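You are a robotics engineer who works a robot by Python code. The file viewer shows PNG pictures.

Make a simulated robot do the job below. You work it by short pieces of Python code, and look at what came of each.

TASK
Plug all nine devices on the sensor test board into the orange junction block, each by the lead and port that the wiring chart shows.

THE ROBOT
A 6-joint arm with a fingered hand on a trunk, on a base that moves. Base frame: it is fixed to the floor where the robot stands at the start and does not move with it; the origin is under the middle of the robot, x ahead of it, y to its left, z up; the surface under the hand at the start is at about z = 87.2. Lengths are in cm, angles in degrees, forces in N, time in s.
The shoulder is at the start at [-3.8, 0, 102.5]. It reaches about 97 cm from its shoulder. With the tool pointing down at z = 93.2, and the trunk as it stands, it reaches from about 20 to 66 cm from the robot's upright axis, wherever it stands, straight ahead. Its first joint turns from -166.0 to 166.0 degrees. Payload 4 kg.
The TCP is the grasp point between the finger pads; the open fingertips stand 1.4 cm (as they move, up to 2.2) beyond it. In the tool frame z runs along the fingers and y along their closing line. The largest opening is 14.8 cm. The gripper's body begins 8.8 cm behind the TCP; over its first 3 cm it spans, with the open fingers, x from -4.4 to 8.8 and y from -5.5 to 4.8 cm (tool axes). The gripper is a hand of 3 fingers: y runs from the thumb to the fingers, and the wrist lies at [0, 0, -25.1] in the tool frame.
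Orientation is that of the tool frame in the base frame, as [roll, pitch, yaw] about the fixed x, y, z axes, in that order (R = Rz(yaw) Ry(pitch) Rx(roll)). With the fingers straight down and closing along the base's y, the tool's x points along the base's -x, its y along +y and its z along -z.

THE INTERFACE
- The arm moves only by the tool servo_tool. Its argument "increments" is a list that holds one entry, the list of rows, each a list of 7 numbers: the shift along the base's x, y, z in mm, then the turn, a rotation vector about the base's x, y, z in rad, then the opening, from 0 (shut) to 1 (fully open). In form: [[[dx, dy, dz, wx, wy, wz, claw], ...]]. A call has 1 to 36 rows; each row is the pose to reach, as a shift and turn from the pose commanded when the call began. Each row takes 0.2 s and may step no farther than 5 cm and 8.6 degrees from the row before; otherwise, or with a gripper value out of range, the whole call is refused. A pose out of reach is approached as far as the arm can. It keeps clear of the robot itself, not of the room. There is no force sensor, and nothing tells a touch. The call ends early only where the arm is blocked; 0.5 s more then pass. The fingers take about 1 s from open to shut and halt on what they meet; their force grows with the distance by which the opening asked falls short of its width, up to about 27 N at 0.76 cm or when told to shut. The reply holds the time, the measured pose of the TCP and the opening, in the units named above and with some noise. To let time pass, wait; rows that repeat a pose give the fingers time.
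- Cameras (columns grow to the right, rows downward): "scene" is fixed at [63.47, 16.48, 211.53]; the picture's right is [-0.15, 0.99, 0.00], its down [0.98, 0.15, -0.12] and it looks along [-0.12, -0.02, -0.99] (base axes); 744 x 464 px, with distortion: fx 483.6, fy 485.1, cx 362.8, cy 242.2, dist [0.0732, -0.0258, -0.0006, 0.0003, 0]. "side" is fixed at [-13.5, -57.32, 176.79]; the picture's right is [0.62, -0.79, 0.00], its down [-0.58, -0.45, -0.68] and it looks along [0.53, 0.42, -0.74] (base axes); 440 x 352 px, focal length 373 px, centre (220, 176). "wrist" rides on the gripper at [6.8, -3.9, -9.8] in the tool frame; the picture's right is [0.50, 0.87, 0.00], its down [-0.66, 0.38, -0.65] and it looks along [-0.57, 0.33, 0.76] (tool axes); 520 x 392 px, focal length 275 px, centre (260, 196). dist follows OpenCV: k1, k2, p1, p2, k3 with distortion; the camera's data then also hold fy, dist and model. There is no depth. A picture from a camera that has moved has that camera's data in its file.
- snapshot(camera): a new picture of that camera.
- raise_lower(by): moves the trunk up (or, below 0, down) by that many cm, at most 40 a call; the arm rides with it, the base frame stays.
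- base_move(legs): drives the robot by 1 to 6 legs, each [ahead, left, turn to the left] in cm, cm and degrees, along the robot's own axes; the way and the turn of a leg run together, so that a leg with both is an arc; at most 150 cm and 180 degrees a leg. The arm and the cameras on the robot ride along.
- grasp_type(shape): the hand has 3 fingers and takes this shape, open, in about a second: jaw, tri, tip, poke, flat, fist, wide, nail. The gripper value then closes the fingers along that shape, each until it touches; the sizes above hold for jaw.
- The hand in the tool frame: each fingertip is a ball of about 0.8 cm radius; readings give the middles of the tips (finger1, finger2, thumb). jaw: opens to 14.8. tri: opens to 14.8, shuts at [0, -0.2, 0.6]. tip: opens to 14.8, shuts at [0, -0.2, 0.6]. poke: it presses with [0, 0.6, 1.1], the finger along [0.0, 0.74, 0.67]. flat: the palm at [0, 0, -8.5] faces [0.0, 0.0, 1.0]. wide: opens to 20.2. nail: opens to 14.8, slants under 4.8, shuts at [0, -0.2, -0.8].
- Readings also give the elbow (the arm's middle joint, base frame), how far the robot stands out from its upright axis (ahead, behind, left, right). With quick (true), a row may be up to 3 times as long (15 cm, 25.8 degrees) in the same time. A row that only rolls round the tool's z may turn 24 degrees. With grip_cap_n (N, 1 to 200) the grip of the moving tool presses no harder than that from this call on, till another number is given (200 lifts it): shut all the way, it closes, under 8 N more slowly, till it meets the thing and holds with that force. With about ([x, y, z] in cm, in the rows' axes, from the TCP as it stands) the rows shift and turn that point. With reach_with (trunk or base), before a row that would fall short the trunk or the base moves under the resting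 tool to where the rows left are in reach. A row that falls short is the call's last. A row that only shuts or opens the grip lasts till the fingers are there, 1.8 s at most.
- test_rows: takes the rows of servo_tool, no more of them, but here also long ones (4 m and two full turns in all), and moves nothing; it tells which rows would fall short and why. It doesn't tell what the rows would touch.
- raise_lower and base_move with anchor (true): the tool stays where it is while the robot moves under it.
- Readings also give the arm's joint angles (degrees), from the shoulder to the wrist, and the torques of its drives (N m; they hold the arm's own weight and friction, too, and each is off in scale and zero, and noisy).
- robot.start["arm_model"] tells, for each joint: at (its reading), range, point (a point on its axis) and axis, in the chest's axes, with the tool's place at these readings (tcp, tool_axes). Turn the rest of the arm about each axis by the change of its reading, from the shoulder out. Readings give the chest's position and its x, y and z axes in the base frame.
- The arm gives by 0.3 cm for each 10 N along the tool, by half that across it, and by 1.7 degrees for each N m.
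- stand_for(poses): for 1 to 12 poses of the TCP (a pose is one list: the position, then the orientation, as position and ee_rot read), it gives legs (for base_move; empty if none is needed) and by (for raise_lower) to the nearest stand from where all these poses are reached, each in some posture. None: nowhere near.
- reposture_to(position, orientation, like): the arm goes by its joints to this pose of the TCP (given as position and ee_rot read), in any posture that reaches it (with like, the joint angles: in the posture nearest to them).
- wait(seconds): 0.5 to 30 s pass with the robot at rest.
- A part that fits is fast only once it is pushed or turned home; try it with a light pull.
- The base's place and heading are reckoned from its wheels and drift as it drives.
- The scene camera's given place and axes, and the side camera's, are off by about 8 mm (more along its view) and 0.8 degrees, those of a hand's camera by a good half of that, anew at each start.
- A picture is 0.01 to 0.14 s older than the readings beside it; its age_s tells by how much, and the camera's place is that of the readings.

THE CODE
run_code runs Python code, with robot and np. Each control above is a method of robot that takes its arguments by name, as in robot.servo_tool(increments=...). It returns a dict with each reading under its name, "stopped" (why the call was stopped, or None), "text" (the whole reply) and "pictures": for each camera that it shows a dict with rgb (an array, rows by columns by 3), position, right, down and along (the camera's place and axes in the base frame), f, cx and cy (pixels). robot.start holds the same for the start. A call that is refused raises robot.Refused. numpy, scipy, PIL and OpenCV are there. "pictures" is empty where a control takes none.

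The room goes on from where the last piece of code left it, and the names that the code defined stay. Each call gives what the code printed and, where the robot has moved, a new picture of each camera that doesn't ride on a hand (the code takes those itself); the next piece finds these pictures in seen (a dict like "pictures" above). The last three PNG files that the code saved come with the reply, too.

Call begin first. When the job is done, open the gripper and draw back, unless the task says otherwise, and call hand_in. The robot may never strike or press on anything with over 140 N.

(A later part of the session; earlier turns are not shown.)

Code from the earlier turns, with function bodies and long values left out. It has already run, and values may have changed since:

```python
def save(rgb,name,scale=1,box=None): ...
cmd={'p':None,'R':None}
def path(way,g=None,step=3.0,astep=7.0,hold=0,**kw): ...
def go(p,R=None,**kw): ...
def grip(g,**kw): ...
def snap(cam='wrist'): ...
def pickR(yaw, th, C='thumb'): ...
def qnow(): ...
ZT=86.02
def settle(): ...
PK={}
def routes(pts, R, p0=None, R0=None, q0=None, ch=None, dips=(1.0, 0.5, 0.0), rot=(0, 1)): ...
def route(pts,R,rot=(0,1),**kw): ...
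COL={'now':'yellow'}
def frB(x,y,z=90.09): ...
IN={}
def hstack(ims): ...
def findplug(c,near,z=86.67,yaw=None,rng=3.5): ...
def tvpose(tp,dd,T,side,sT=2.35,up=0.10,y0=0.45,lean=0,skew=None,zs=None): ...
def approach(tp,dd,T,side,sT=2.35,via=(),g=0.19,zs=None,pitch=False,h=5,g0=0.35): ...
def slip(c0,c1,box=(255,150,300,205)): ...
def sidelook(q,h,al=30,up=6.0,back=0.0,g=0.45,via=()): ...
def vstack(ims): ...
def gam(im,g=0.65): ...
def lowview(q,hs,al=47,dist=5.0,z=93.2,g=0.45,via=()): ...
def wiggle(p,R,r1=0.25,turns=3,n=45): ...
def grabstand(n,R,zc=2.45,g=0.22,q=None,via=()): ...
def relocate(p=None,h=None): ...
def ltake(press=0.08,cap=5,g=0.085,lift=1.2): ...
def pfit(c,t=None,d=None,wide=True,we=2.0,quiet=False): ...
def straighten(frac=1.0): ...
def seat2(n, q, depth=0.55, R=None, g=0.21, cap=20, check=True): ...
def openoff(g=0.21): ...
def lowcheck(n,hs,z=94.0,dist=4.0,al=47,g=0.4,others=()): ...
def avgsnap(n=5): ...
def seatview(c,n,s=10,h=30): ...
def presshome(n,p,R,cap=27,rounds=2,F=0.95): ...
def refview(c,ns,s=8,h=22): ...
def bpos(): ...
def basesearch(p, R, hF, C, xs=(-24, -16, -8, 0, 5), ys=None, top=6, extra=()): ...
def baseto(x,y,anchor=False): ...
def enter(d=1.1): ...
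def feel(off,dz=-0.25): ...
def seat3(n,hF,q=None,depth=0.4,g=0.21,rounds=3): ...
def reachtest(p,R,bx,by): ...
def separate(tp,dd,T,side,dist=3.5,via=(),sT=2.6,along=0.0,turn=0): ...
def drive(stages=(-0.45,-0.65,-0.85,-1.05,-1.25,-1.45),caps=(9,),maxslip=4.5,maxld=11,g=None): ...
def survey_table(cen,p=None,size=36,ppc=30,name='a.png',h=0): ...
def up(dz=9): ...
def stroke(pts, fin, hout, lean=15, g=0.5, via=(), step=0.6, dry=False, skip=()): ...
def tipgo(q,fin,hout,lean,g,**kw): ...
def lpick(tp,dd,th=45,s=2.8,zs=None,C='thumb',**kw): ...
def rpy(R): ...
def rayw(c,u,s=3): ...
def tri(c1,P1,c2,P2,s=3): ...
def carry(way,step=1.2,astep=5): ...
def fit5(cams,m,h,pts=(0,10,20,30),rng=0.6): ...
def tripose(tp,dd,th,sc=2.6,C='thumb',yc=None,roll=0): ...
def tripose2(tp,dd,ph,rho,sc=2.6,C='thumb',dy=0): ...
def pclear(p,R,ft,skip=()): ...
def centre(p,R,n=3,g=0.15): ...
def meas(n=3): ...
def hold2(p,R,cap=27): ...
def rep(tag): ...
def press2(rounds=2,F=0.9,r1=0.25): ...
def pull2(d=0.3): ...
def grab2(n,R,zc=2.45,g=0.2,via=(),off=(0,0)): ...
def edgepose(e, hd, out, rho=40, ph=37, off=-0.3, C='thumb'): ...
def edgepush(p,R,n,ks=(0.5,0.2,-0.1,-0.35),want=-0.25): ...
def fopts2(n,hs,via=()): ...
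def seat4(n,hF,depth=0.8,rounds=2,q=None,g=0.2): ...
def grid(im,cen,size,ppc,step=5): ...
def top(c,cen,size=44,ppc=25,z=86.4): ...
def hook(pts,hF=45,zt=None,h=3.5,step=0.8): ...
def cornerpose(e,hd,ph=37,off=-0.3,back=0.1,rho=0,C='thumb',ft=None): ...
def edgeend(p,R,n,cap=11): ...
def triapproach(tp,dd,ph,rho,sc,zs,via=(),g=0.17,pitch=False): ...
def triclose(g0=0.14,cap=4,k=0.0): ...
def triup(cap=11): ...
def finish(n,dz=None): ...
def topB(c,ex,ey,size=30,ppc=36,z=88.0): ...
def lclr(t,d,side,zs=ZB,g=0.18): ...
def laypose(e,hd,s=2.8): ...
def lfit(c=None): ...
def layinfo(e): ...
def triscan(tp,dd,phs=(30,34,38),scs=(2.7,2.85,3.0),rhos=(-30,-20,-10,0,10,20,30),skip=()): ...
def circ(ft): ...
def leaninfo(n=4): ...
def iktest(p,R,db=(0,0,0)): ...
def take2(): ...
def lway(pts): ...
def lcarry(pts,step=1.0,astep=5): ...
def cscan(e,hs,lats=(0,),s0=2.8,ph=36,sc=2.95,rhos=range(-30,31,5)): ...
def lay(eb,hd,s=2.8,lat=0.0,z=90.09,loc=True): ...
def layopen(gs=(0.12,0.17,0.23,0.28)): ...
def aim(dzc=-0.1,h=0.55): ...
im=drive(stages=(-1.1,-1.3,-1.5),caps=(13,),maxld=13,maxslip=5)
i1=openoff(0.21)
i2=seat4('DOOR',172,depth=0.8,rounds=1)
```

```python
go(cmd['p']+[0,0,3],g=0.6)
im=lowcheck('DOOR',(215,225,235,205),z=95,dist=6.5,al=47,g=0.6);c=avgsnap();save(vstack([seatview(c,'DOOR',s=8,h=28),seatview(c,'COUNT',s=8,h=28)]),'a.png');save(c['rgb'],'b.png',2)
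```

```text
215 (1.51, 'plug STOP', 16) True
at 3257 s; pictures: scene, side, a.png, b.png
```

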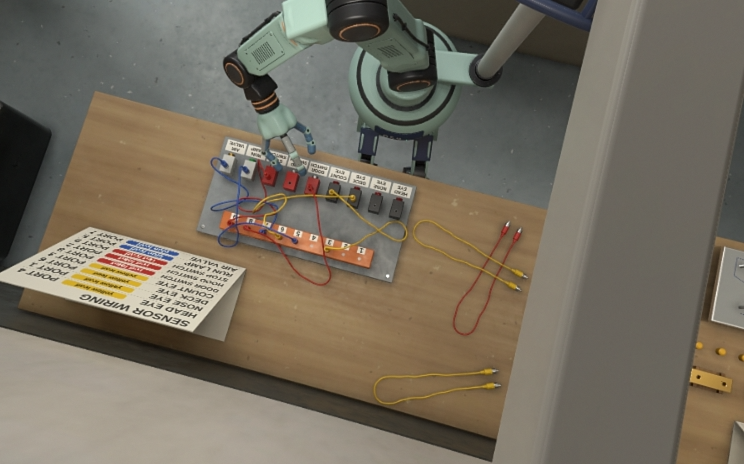

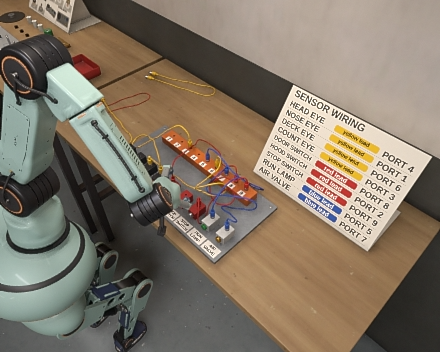

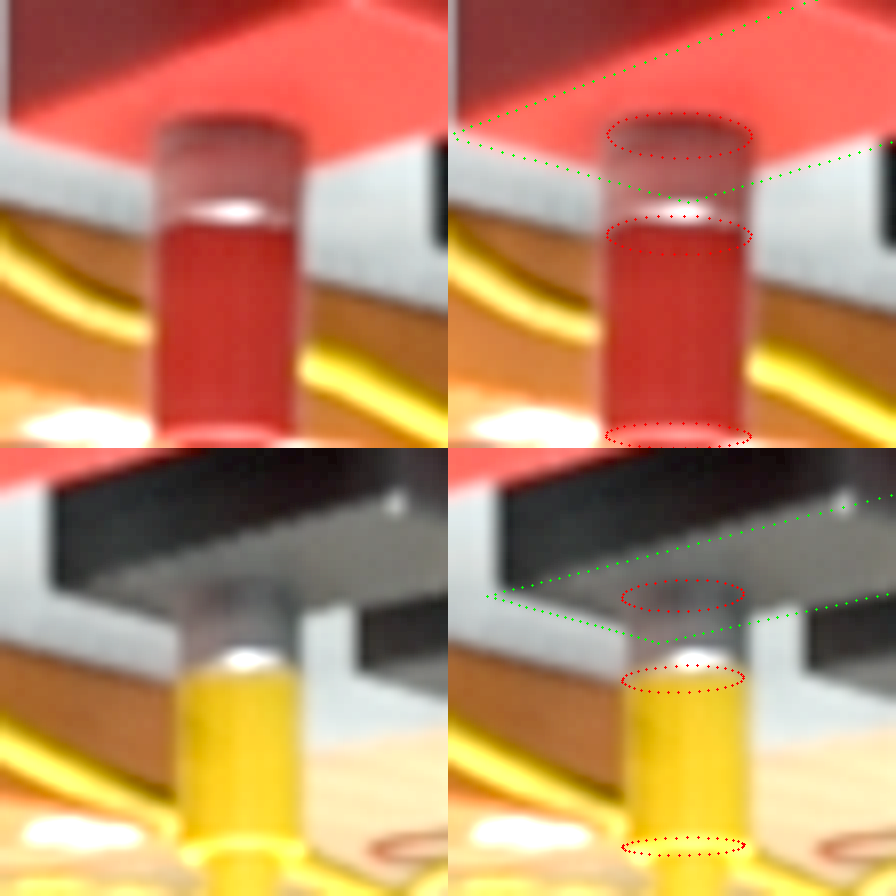

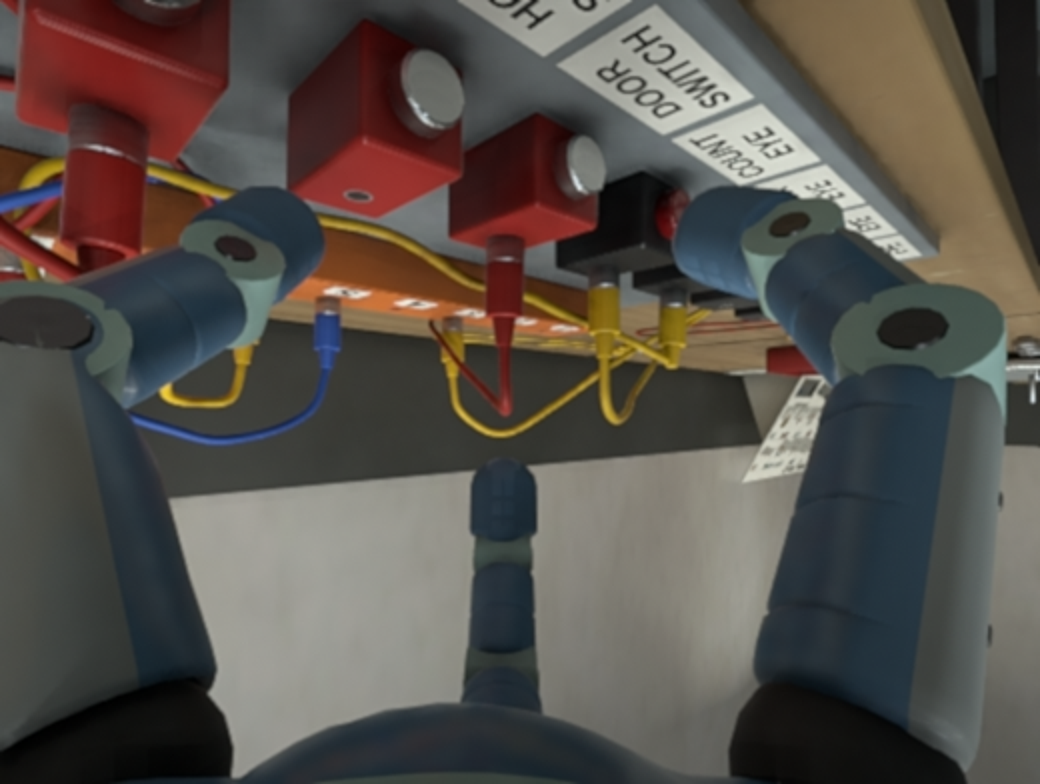

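```python
COL['now']='yellow'
go(cmd['p']+[2,0,7],step=2);route([np.array([42,5,108.]),np.array([46,30,106.]),np.array([46,47,102.])],pickR(232,0),g=0.9);settle();c=avgsnap(3)
save(c['rgb'],'a.png',2);save(top(c,(47,44),size=36,ppc=28),'b.png');print(qnow())
```

```text
OFF 6.766502594285169 37.07601771738882 clock: 3261.4
position: [42.16, 6.21, 108.14]
ee_rot: [-150.3, 17.5, -82.6]
grip_width: 13.29
shape: tip
fingertips: [[6.44, 3.68, 0.57], [-6.4, 3.66, 0.59], [-0.02, -7.45, 0.55]]
joint angles: [48.3, -13.4, 0.0, 120.7, 45.8, 68.5, 110.5]
joint torques: [0.19, -8.65, 0.56, -3.79, 0.62, 0.14, -0.12]
elbow: [9.78, 23.95, 139.63]
out of reach, approached as far as the arm can: row 15 (row 15: the arm would meet the robot's body; short by 1.0 cm and 6.0 degrees)
joints allow a turn about the tool's z of: [60.0, -280.0]
trunk travel left (down, up): [-17.4, 14.3]
robot x, y, heading: [9.73, 19.95, -0.6]
stands out: [40.4, 31.3, 35.3, 27.7]
chest position: [3.25, 20.01, 102.89]
chest axes: [[0.9821, -0.0101, -0.188], [0.0103, 0.9999, 0.0001], [0.1879, -0.002, 0.9822]]
Traceback (most recent call last):
  File "code465", line 2, in <module>
    go(cmd['p']+[2,0,7],step=2);route([np.array([42,5,108.]),np.array([46,30,106.]),np.array([46,47,102.])],pickR(232,0),g=0.9);settle();c=avgsnap(3)
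                                ~~~~~^^^^^^^^^^^^^^^^^^^^^^^^^^^^^^^^^^^^^^^^^^^^^^^^^^^^^^^^^^^^^^^^^^^^^^^^^^^^^^^^^^^^^^^^^^
  File "code34", line 28, in route
    return path(way,**kw)
  File "code5", line 43, in path
    print('OFF',e,ea,r['text']); sync(); raise RuntimeError('move fell short')
                                         ^^^^^^^^^^^^^^^^^^^^^^^^^^^^^^^^^^^^^
RuntimeError: move fell short
at 3261 s; pictures: scene, side
```

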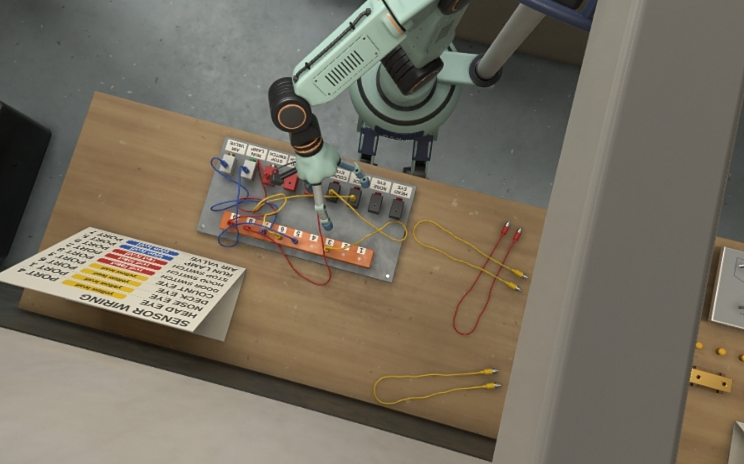

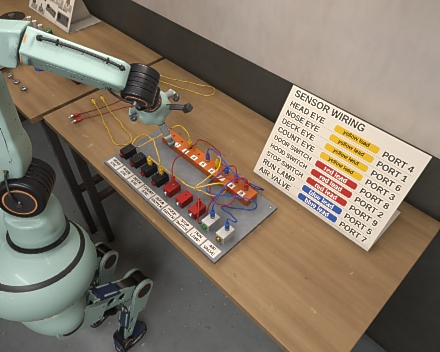

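```python
go(cmd['p']+[10,0,-1],step=2)
route([np.array([54,20,106.]),np.array([48,38,105.]),np.array([46,47,102.])],pickR(232,0),g=0.9);settle();c=avgsnap(3)
save(c['rgb'],'a.png',2);save(top(c,(47,44),size=36,ppc=28),'b.png');print(qnow())
```

```text
[-38.6   8.8  95.5  -7.3  67.6 -11.4]
at 3273 s; pictures: scene, side, a.png, b.png
```

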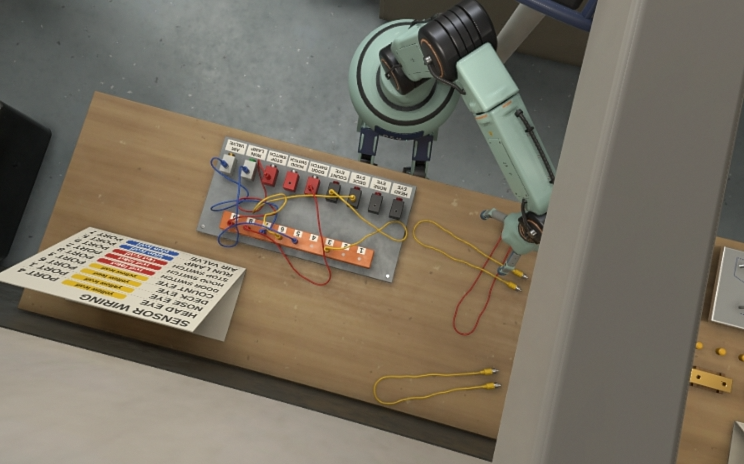

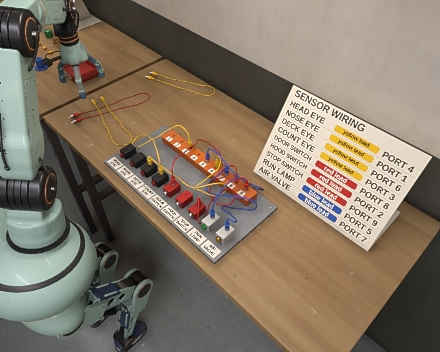

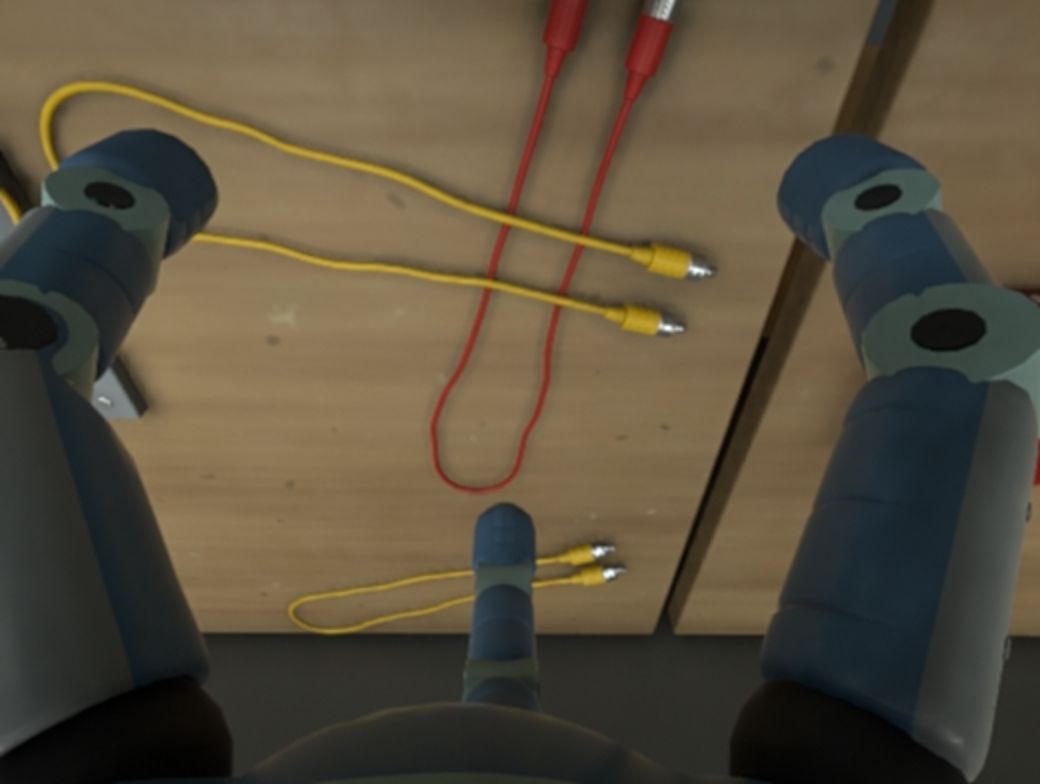

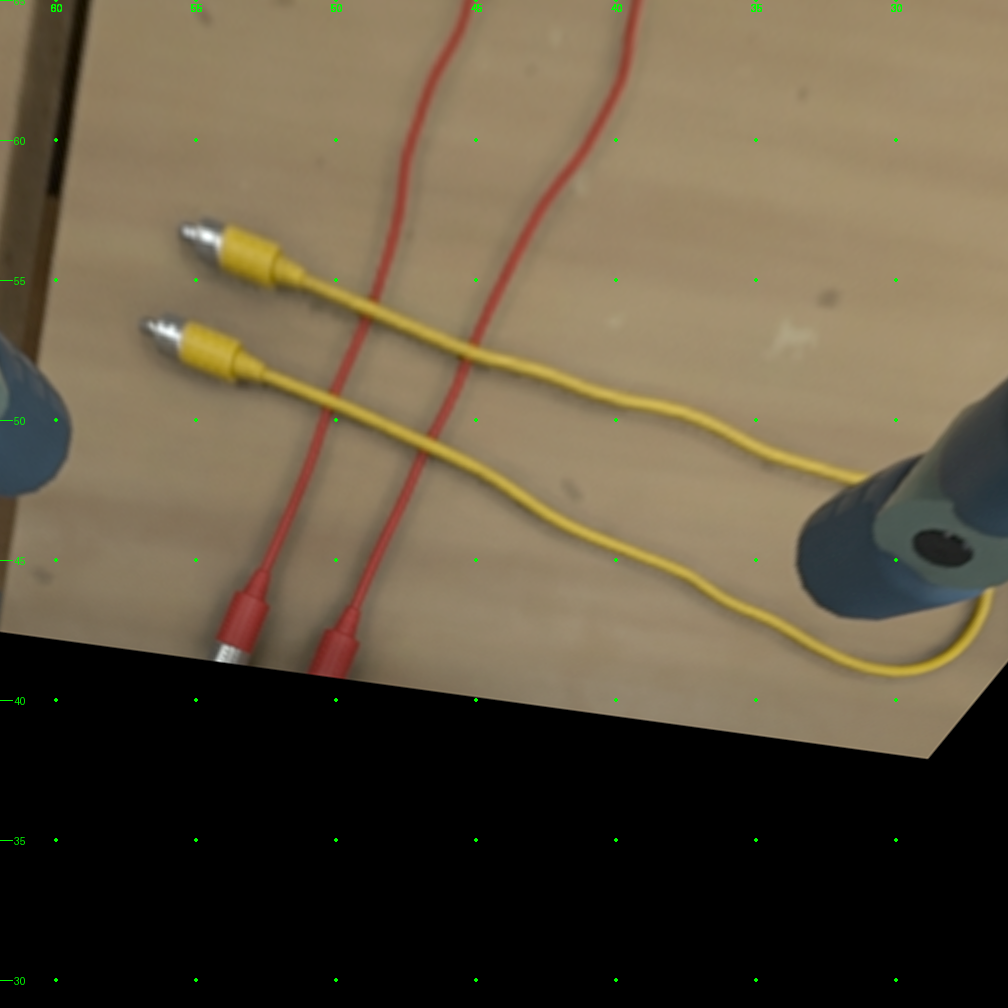

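```python
tp,dd=findplug(c,(52.5,54.5),yaw=72,rng=1.8);tB,dB=findplug(c,(56,53),yaw=68,rng=1.8)
p,R=tvpose(tp,dd,'thumb',1,2.3,zs=ZT);w,Q,d=routes([p+[0,0,5]],R);print(d,Q[-1])
im=approach(tp,dd,'thumb',+1,sT=2.3,g=0.19,g0=0.35);save(hstack([im,PK['low']['rgb']]),'a.png')
```

```text
plug [53.32 56.81 86.67] 66.9 0.78
plug [56.65 55.4  86.67] 66.9 0.79
-85.13368484692035 [-39.37  28.41  80.48  -7.69  62.9   74.93]
5cm [53.18 56.8  86.67] 67.9 -0.0 0.72
2.0 [53.24 56.8  86.67] 68.2 -0.0 0.7 off [0.07 0.   0.  ] (25.62, 'board', 12)
0.4 [53.17 56.85 86.67] 68.7 -0.0 0.68 off [-0.05  0.04  0.  ] (25.66, 'board', 12)
at 3281 s; pictures: scene, side, a.png
```

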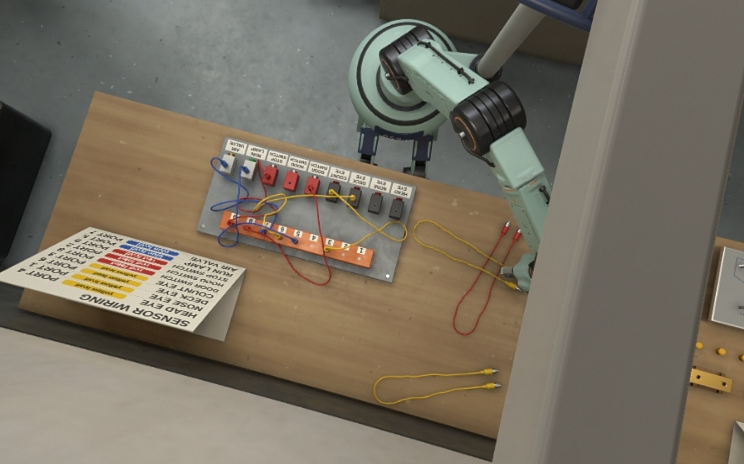

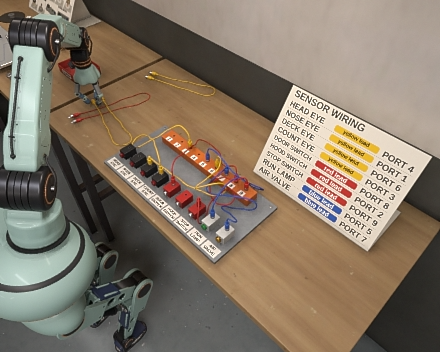

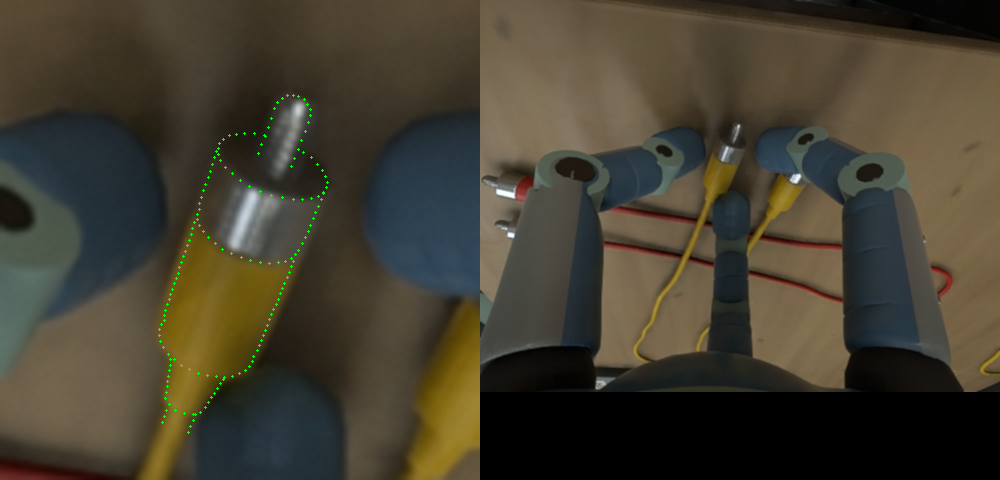

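```python
i2=take2();save(i2,'b.png')
im=lcarry([(48,54.5,89.3,82),(42.5,50,89.8,105),(38.5,43,89.5,130)]);save(im,'a.png')
```

```text
press 0.15 0.40 cap2 [ 1.29  0.86 -1.43  0.88  0.04 -1.69] cap [ 1.2   0.67 -1.21  0.9   0.03 -1.58]
hfit tip [ 2.34 -0.77  1.32] dir [ 0.99 -0.13  0.03] phi 88.1 score 0.64 dist [1.52 1.28 1.37] s [1.35 3.96 2.25]
U-T offset 0.90 (T 2.25 U 1.35 L 3.96) pinch s 1.80 off 0.73 gap 2.65
hfit tip [ 2.25 -0.74  1.49] dir [ 0.99 -0.13  0.05] phi 86.9 score 0.65 dist [1.59 1.27 1.45] s [1.28 3.89 2.18]
(np.float64(1.7307424884216465), np.float64(0.8688565062035186), np.float64(2.647829299633947))
None [-39.   6. 121. -10.  45.  12.] [(26.48, 'board'), (22.79, 'board'), (16.02, 'board')]
hfit tip [ 2.44 -0.87  1.14] dir [ 0.99 -0.16  0.01] phi 89.3 score 0.72 dist [1.49 1.32 1.28] s [1.47 4.08 2.32]
hfit tip [ 2.52 -0.9   0.99] dir [ 0.99 -0.16 -0.02] phi 91.0 score 0.75 dist [1.46 1.38 1.24] s [1.53 4.15 2.39]
hfit tip [ 2.46 -0.84  1.16] dir [ 0.99 -0.15 -0.  ] phi 90.1 score 0.75 dist [1.48 1.35 1.31] s [1.46 4.09 2.34]
at 3295 s; pictures: scene, side, b.png, a.png
```

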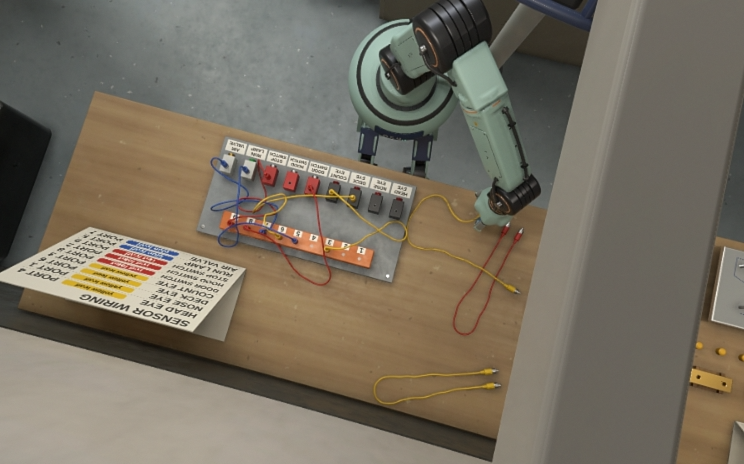

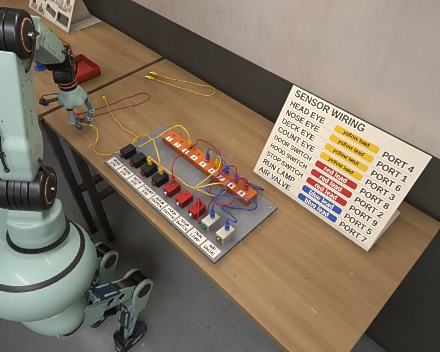

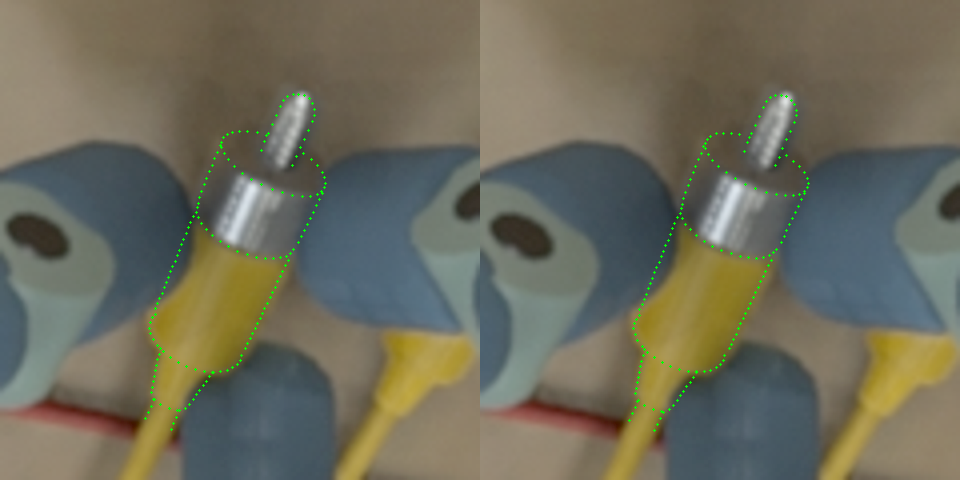

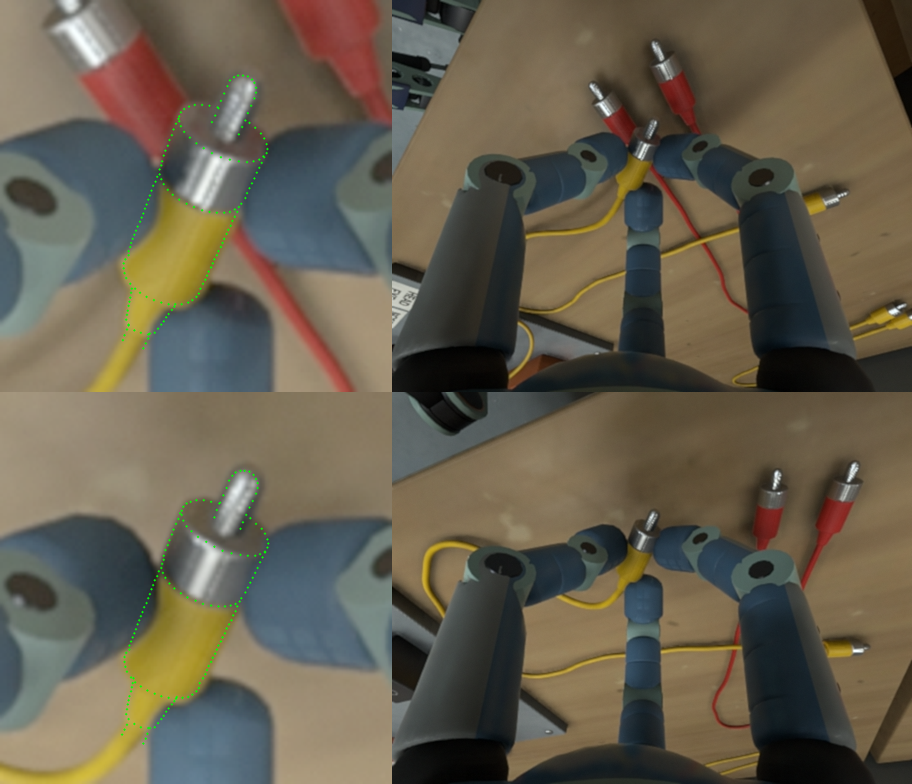

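```python
w=lway([(41,42.5,88.2,125),(41,42.5,86.72,125)]);path(w[:1],step=1);path(w[1:],step=0.4,hold=1);grip(0.22);go(cmd['p']+[0,0,3],step=0.8)
route([np.array([44,33,102.])],pickR(232,0),g=0.9);settle();c=avgsnap(3);save(top(c,(45,35),size=36,ppc=28),'b.png');save(c['rgb'],'a.png',2)
```

```text
at 3302 s; pictures: scene, side, b.png, a.png
```

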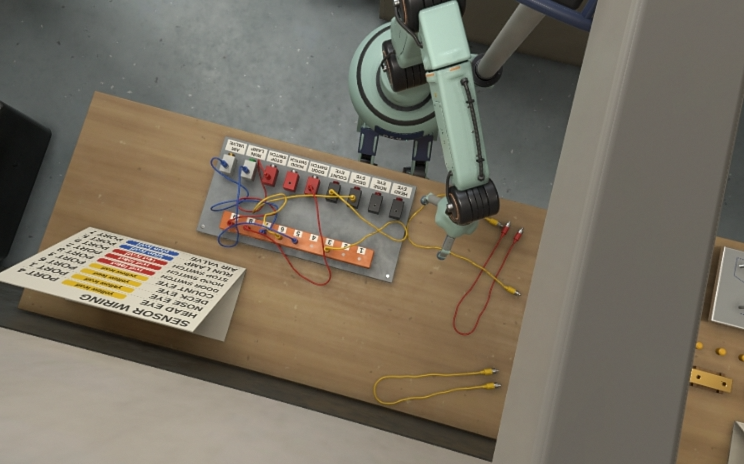

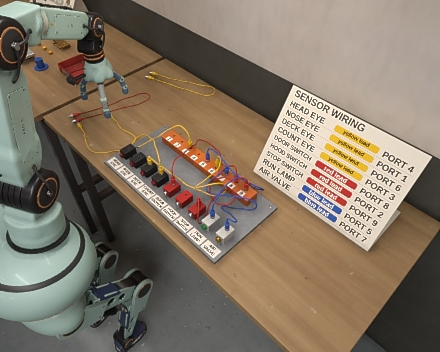

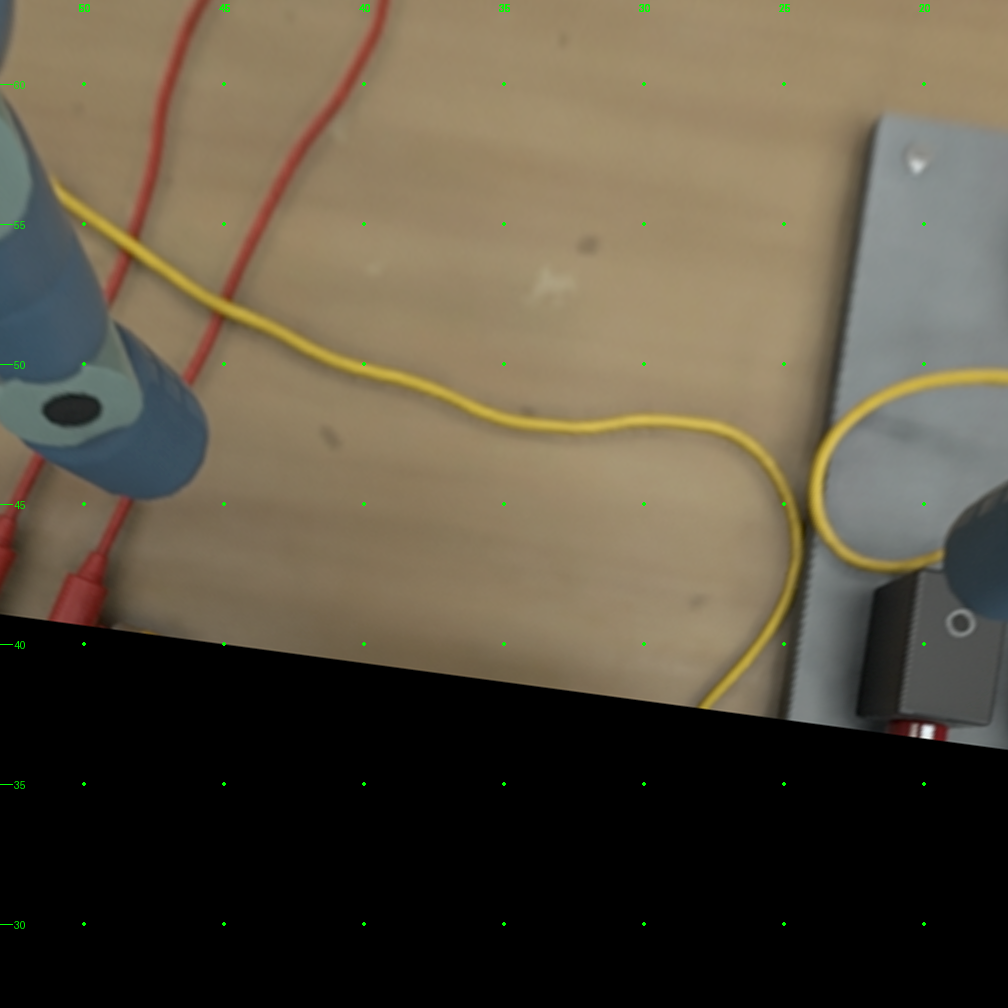

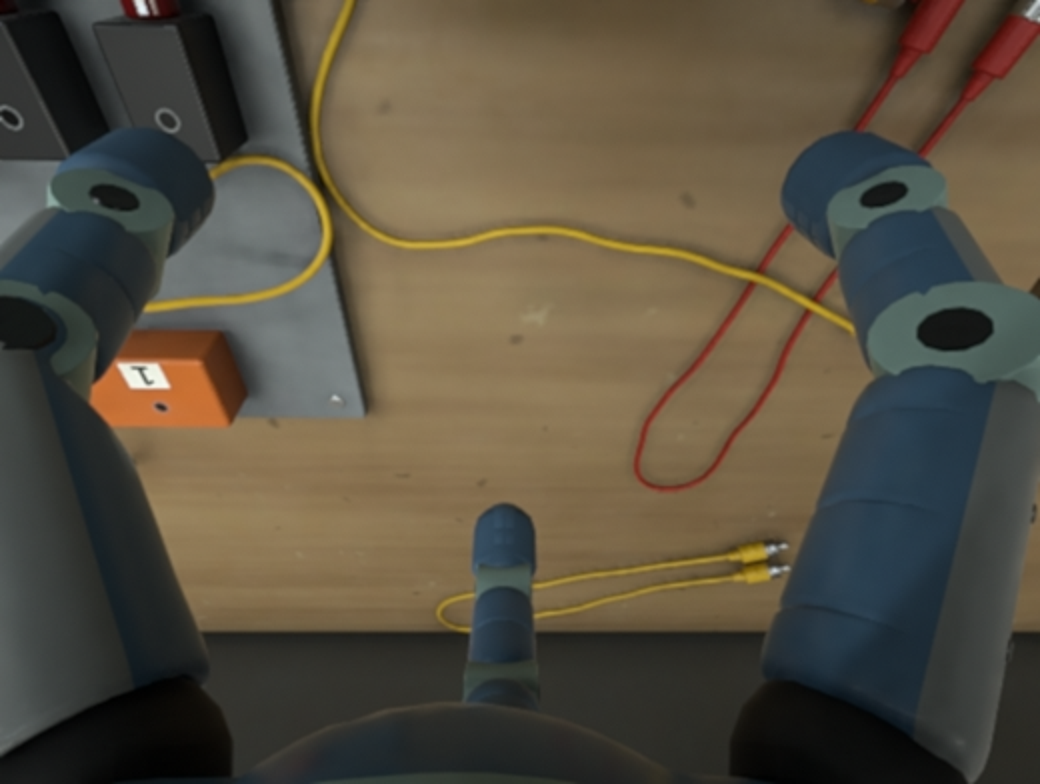

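```python
im=hook([(44,30),(56,30),(67,29)],hF=180);go(cmd['p']+[-4,0,8],g=0.6);save(im,'a.png');sc=snap('scene');save(top(sc,(58,35),size=56,ppc=18),'b.png')
```

```text
[(3.28, 'board'), (4.92, 'board'), (8.4, 'board')]
touch 0.12:0.8 -0.01:0.6 -0.14:2.3 pose z 0.03
at 3321 s; pictures: scene, side, a.png, b.png
```

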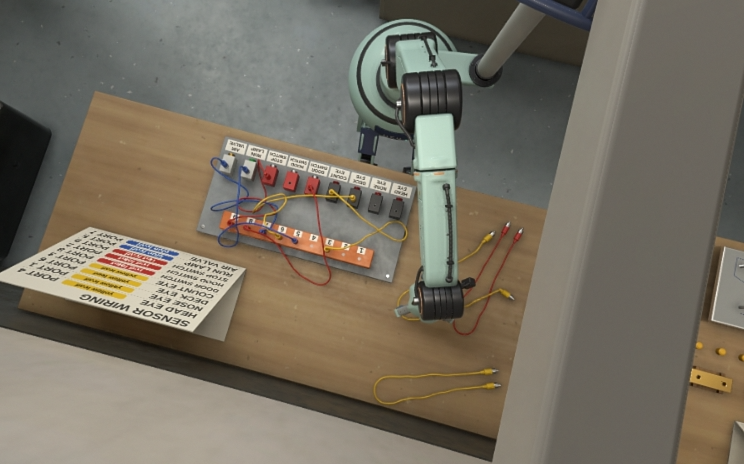

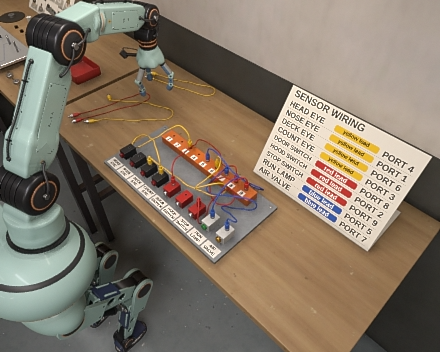

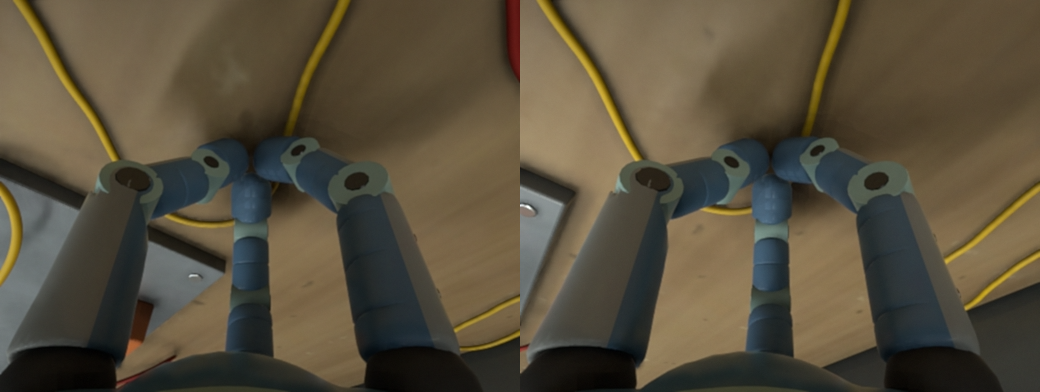

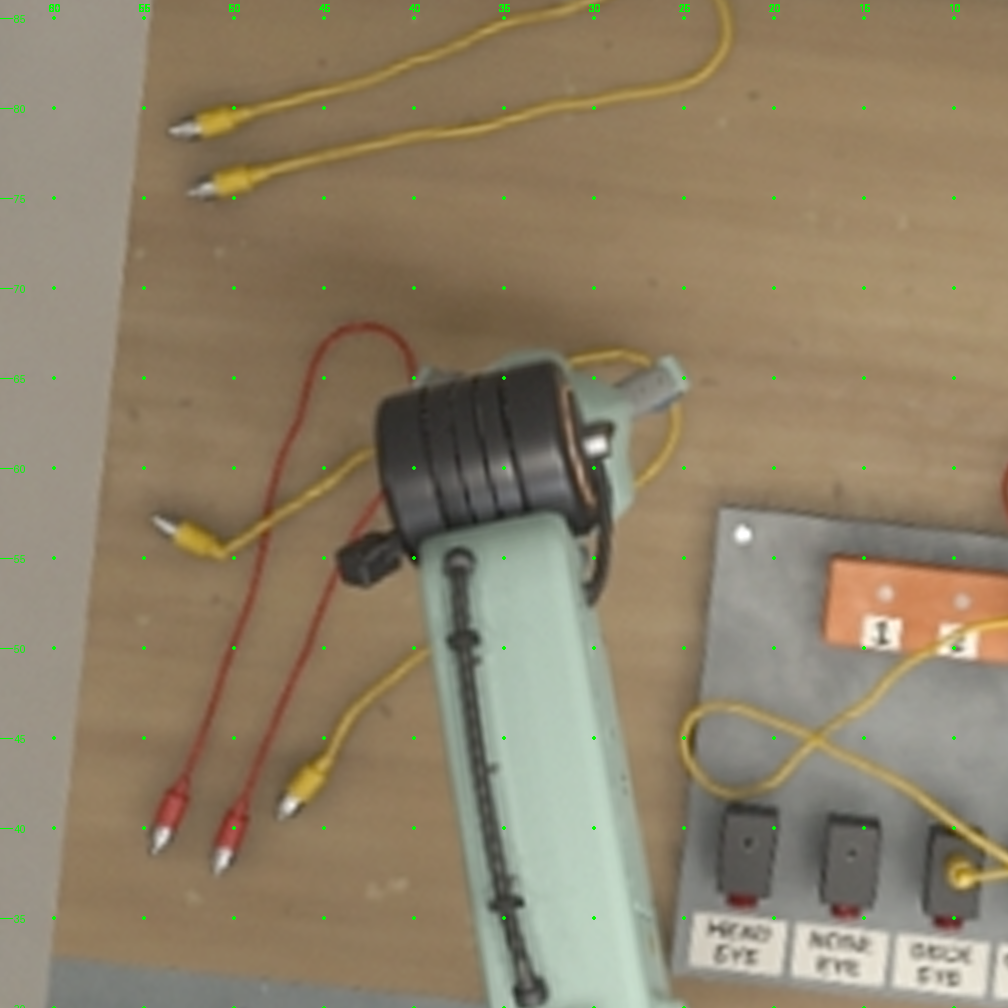

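```python
route([np.array([50,38,99.]),np.array([43,44,95.])],pickR(223,0,'thumb'),g=0.6);settle();c=avgsnap(3)
tp,dd=findplug(c,(43,45.5),yaw=143,rng=3)
im=approach(tp,dd,'thumb',+1,sT=2.3,g=0.19,g0=0.35);i2=take2();save(hstack([im,i2,PK['low']['rgb']]),'a.png')
```

```text
plug [41.83 47.62 86.67] 137.5 0.79
5cm [41.81 47.79 86.67] 137.5 -0.0 0.79
2.0 [41.84 47.68 86.67] 136.9 -0.0 0.75 off [ 0.02 -0.14  0.  ] (17.88, 'board', 19)
0.4 [41.8  47.56 86.67] 136.8 -0.0 0.75 off [-0.05 -0.12  0.  ] (17.76, 'board', 19)
press 0.31 0.42 cap2 [ 1.2   0.84 -1.52  1.05  0.   -1.77] cap [ 1.05  0.72 -1.38  0.88  0.01 -1.62]
hfit tip [ 2.23 -0.89  1.38] dir [ 0.98 -0.18  0.03] phi 88.4 score 0.71 dist [1.46 1.27 1.35] s [1.33 3.91 2.08]
U-T offset 0.75 (T 2.08 U 1.33 L 3.91) pinch s 1.71 off 0.76 gap 2.49
hfit tip [ 2.2  -0.87  1.44] dir [ 0.98 -0.18  0.03] phi 88.1 score 0.71 dist [1.48 1.27 1.39] s [1.31 3.88 2.06]
(np.float64(1.683921812481109), np.float64(0.8052102258247447), np.float64(2.4853772349484493))
at 3338 s; pictures: scene, side, a.png
```

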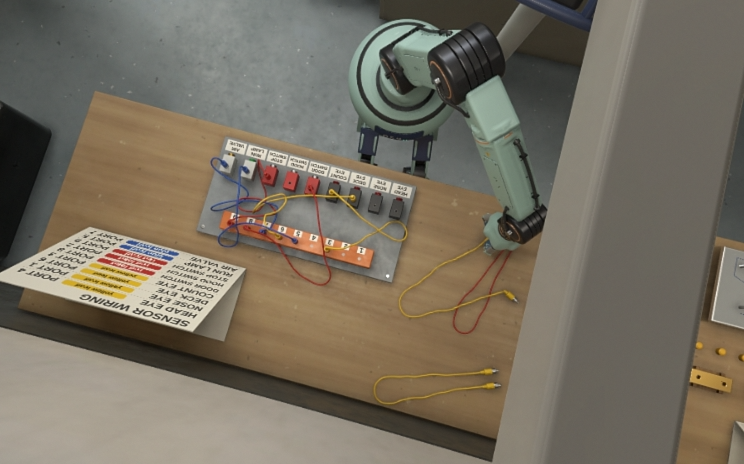

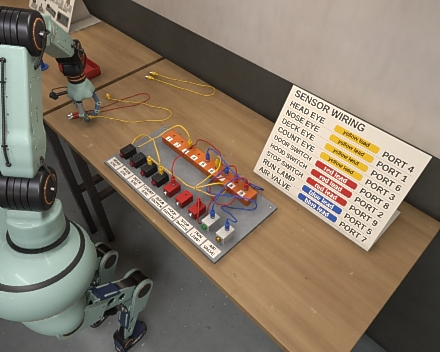

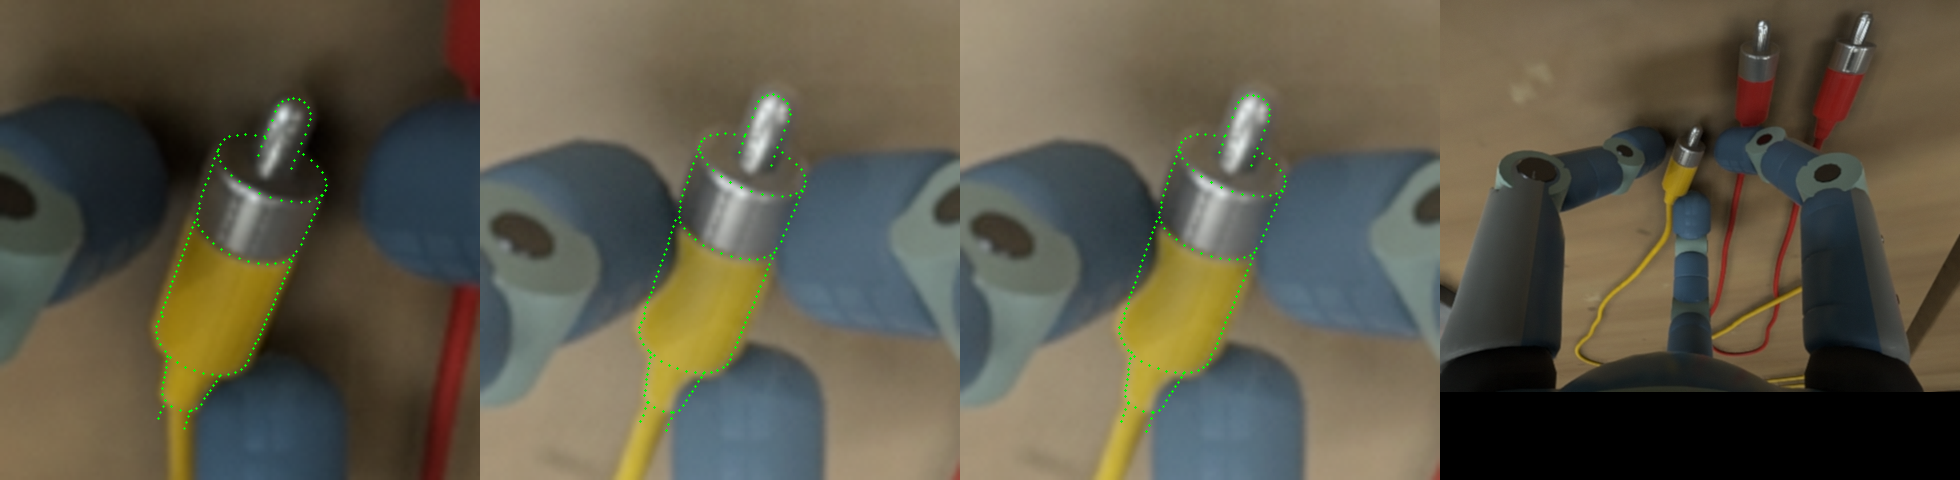

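```python
eH=frB(-12.8,24.3)
im=lcarry([(40.5,39,89.5,160),(39.5,31,91.5,180),(eH[0]-0.1,eH[1]+0.1,92.6,192)]);sc=snap('scene');save(im,'a.png');save(top(sc,(55,28),size=50,ppc=18),'b.png')
```

```text
None [ -5.  -5. 127.  -1.  48. -86.] [(11.85, 'board'), (5.58, 'HEAD'), (2.43, 'HEAD')]
hfit tip [ 2.32 -0.96  1.23] dir [ 0.98 -0.2  -0.  ] phi 90.2 score 0.70 dist [1.43 1.3  1.29] s [1.43 4.   2.15]
hfit tip [ 2.39 -0.99  1.11] dir [ 0.98 -0.2  -0.02] phi 91.0 score 0.75 dist [1.4  1.33 1.24] s [1.5  4.07 2.21]
hfit tip [ 2.5  -1.08  0.95] dir [ 0.98 -0.21 -0.03] phi 91.4 score 0.73 dist [1.38 1.4  1.15] s [1.64 4.21 2.32]
at 3346 s; pictures: scene, side, a.png, b.png
```

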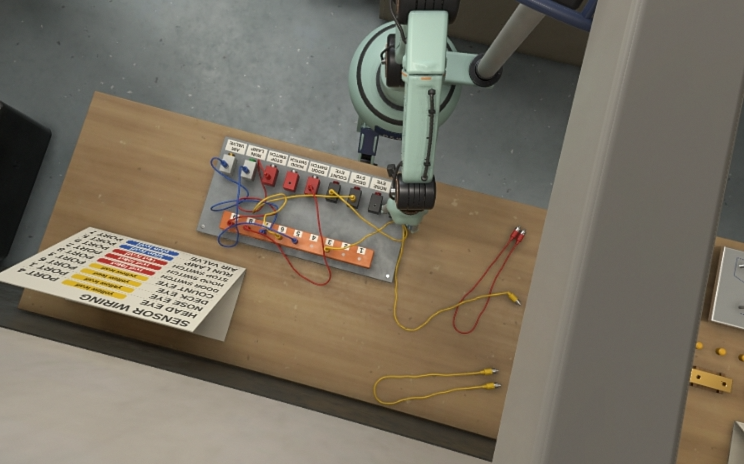

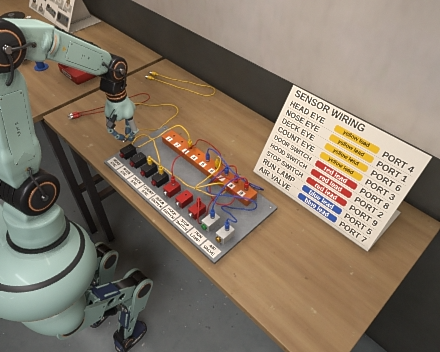

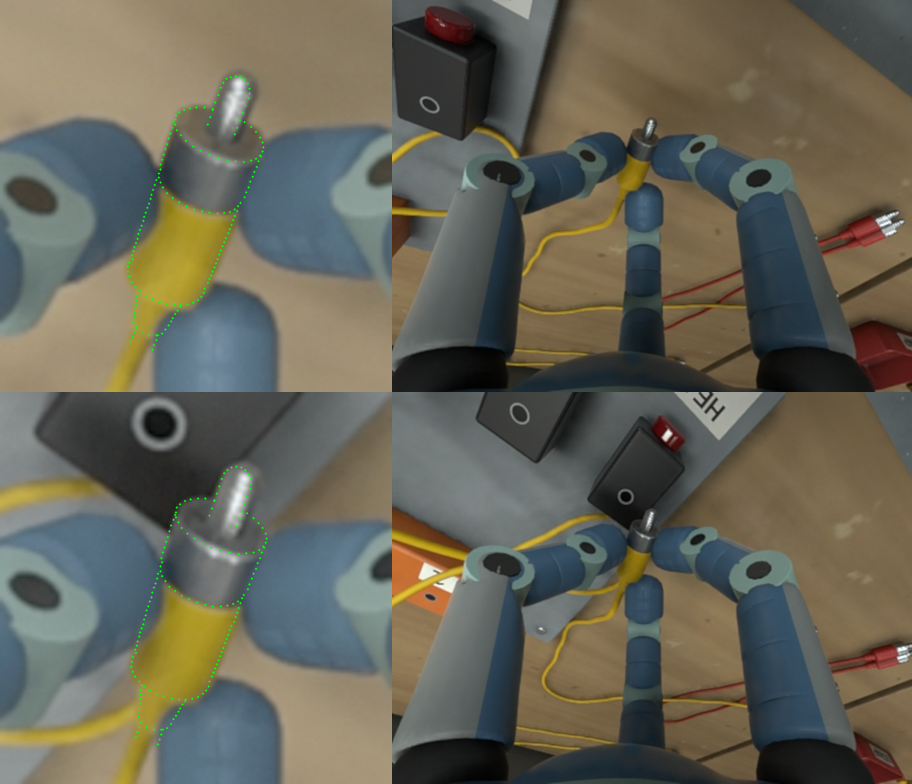

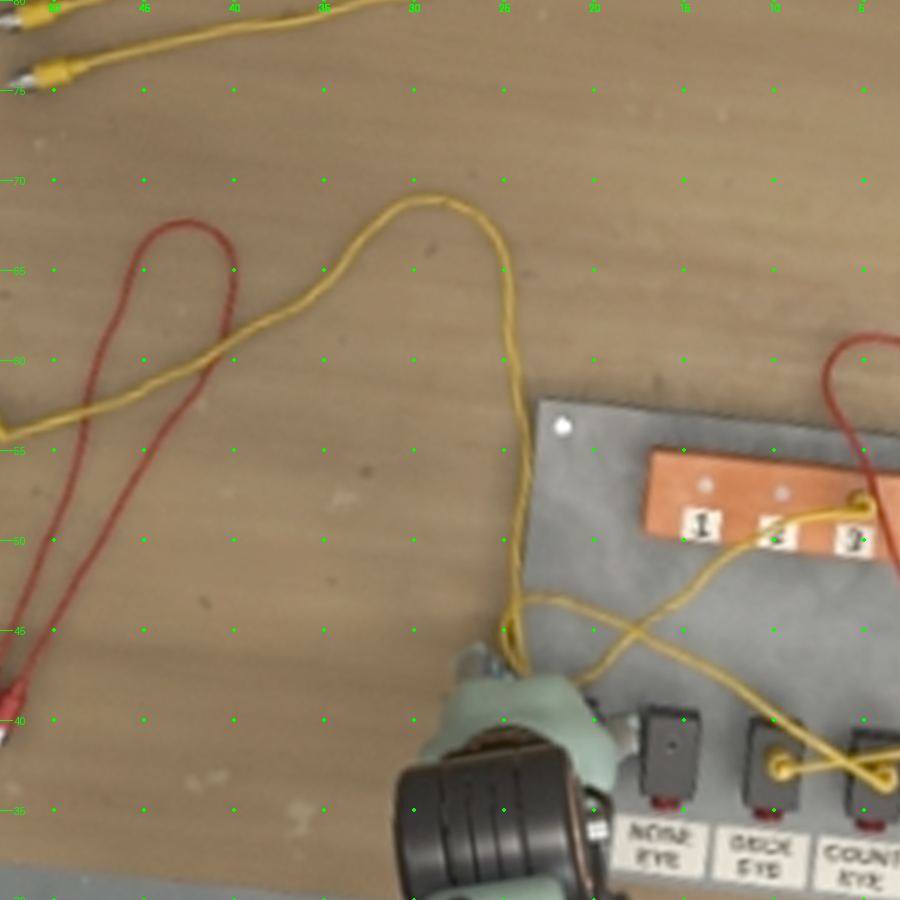

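```python
im=lay((-12.8,24.3),193,2.85,-0.25);save(im,'b.png');tp,dd,im=layopen();save(im,'a.png')
```

```text
board shift [-0.11 -0.18] yaw 0.00 n 3 res med 0.03 max 0.05
hfit tip [ 2.49 -1.08  0.96] dir [ 0.98 -0.21 -0.02] phi 91.2 score 0.73 dist [1.38 1.4  1.15] s [1.64 4.21 2.32]
hfit tip [ 2.45 -1.06  1.04] dir [ 0.98 -0.21 -0.02] phi 91.0 score 0.73 dist [1.4  1.37 1.19] s [1.59 4.16 2.27]
hfit tip [ 2.5  -1.09  0.94] dir [ 0.98 -0.22 -0.03] phi 91.6 score 0.73 dist [1.38 1.4  1.15] s [1.64 4.21 2.32]
[41.58 22.5  91.7 ] (0.19, 'HEAD', 14)
err [ 0.01  0.07 -0.17] corner at s 2.85 lateral -0.19 (left +) axis z 90.92
err [-0.01  0.09 -0.04] corner at s 2.85 lateral -0.16 (left +) axis z 90.58
[-14.71  22.71  90.75] -154.3 0.64 corner s 2.48 lat -0.24
at 3354 s; pictures: scene, side, b.png, a.png
```

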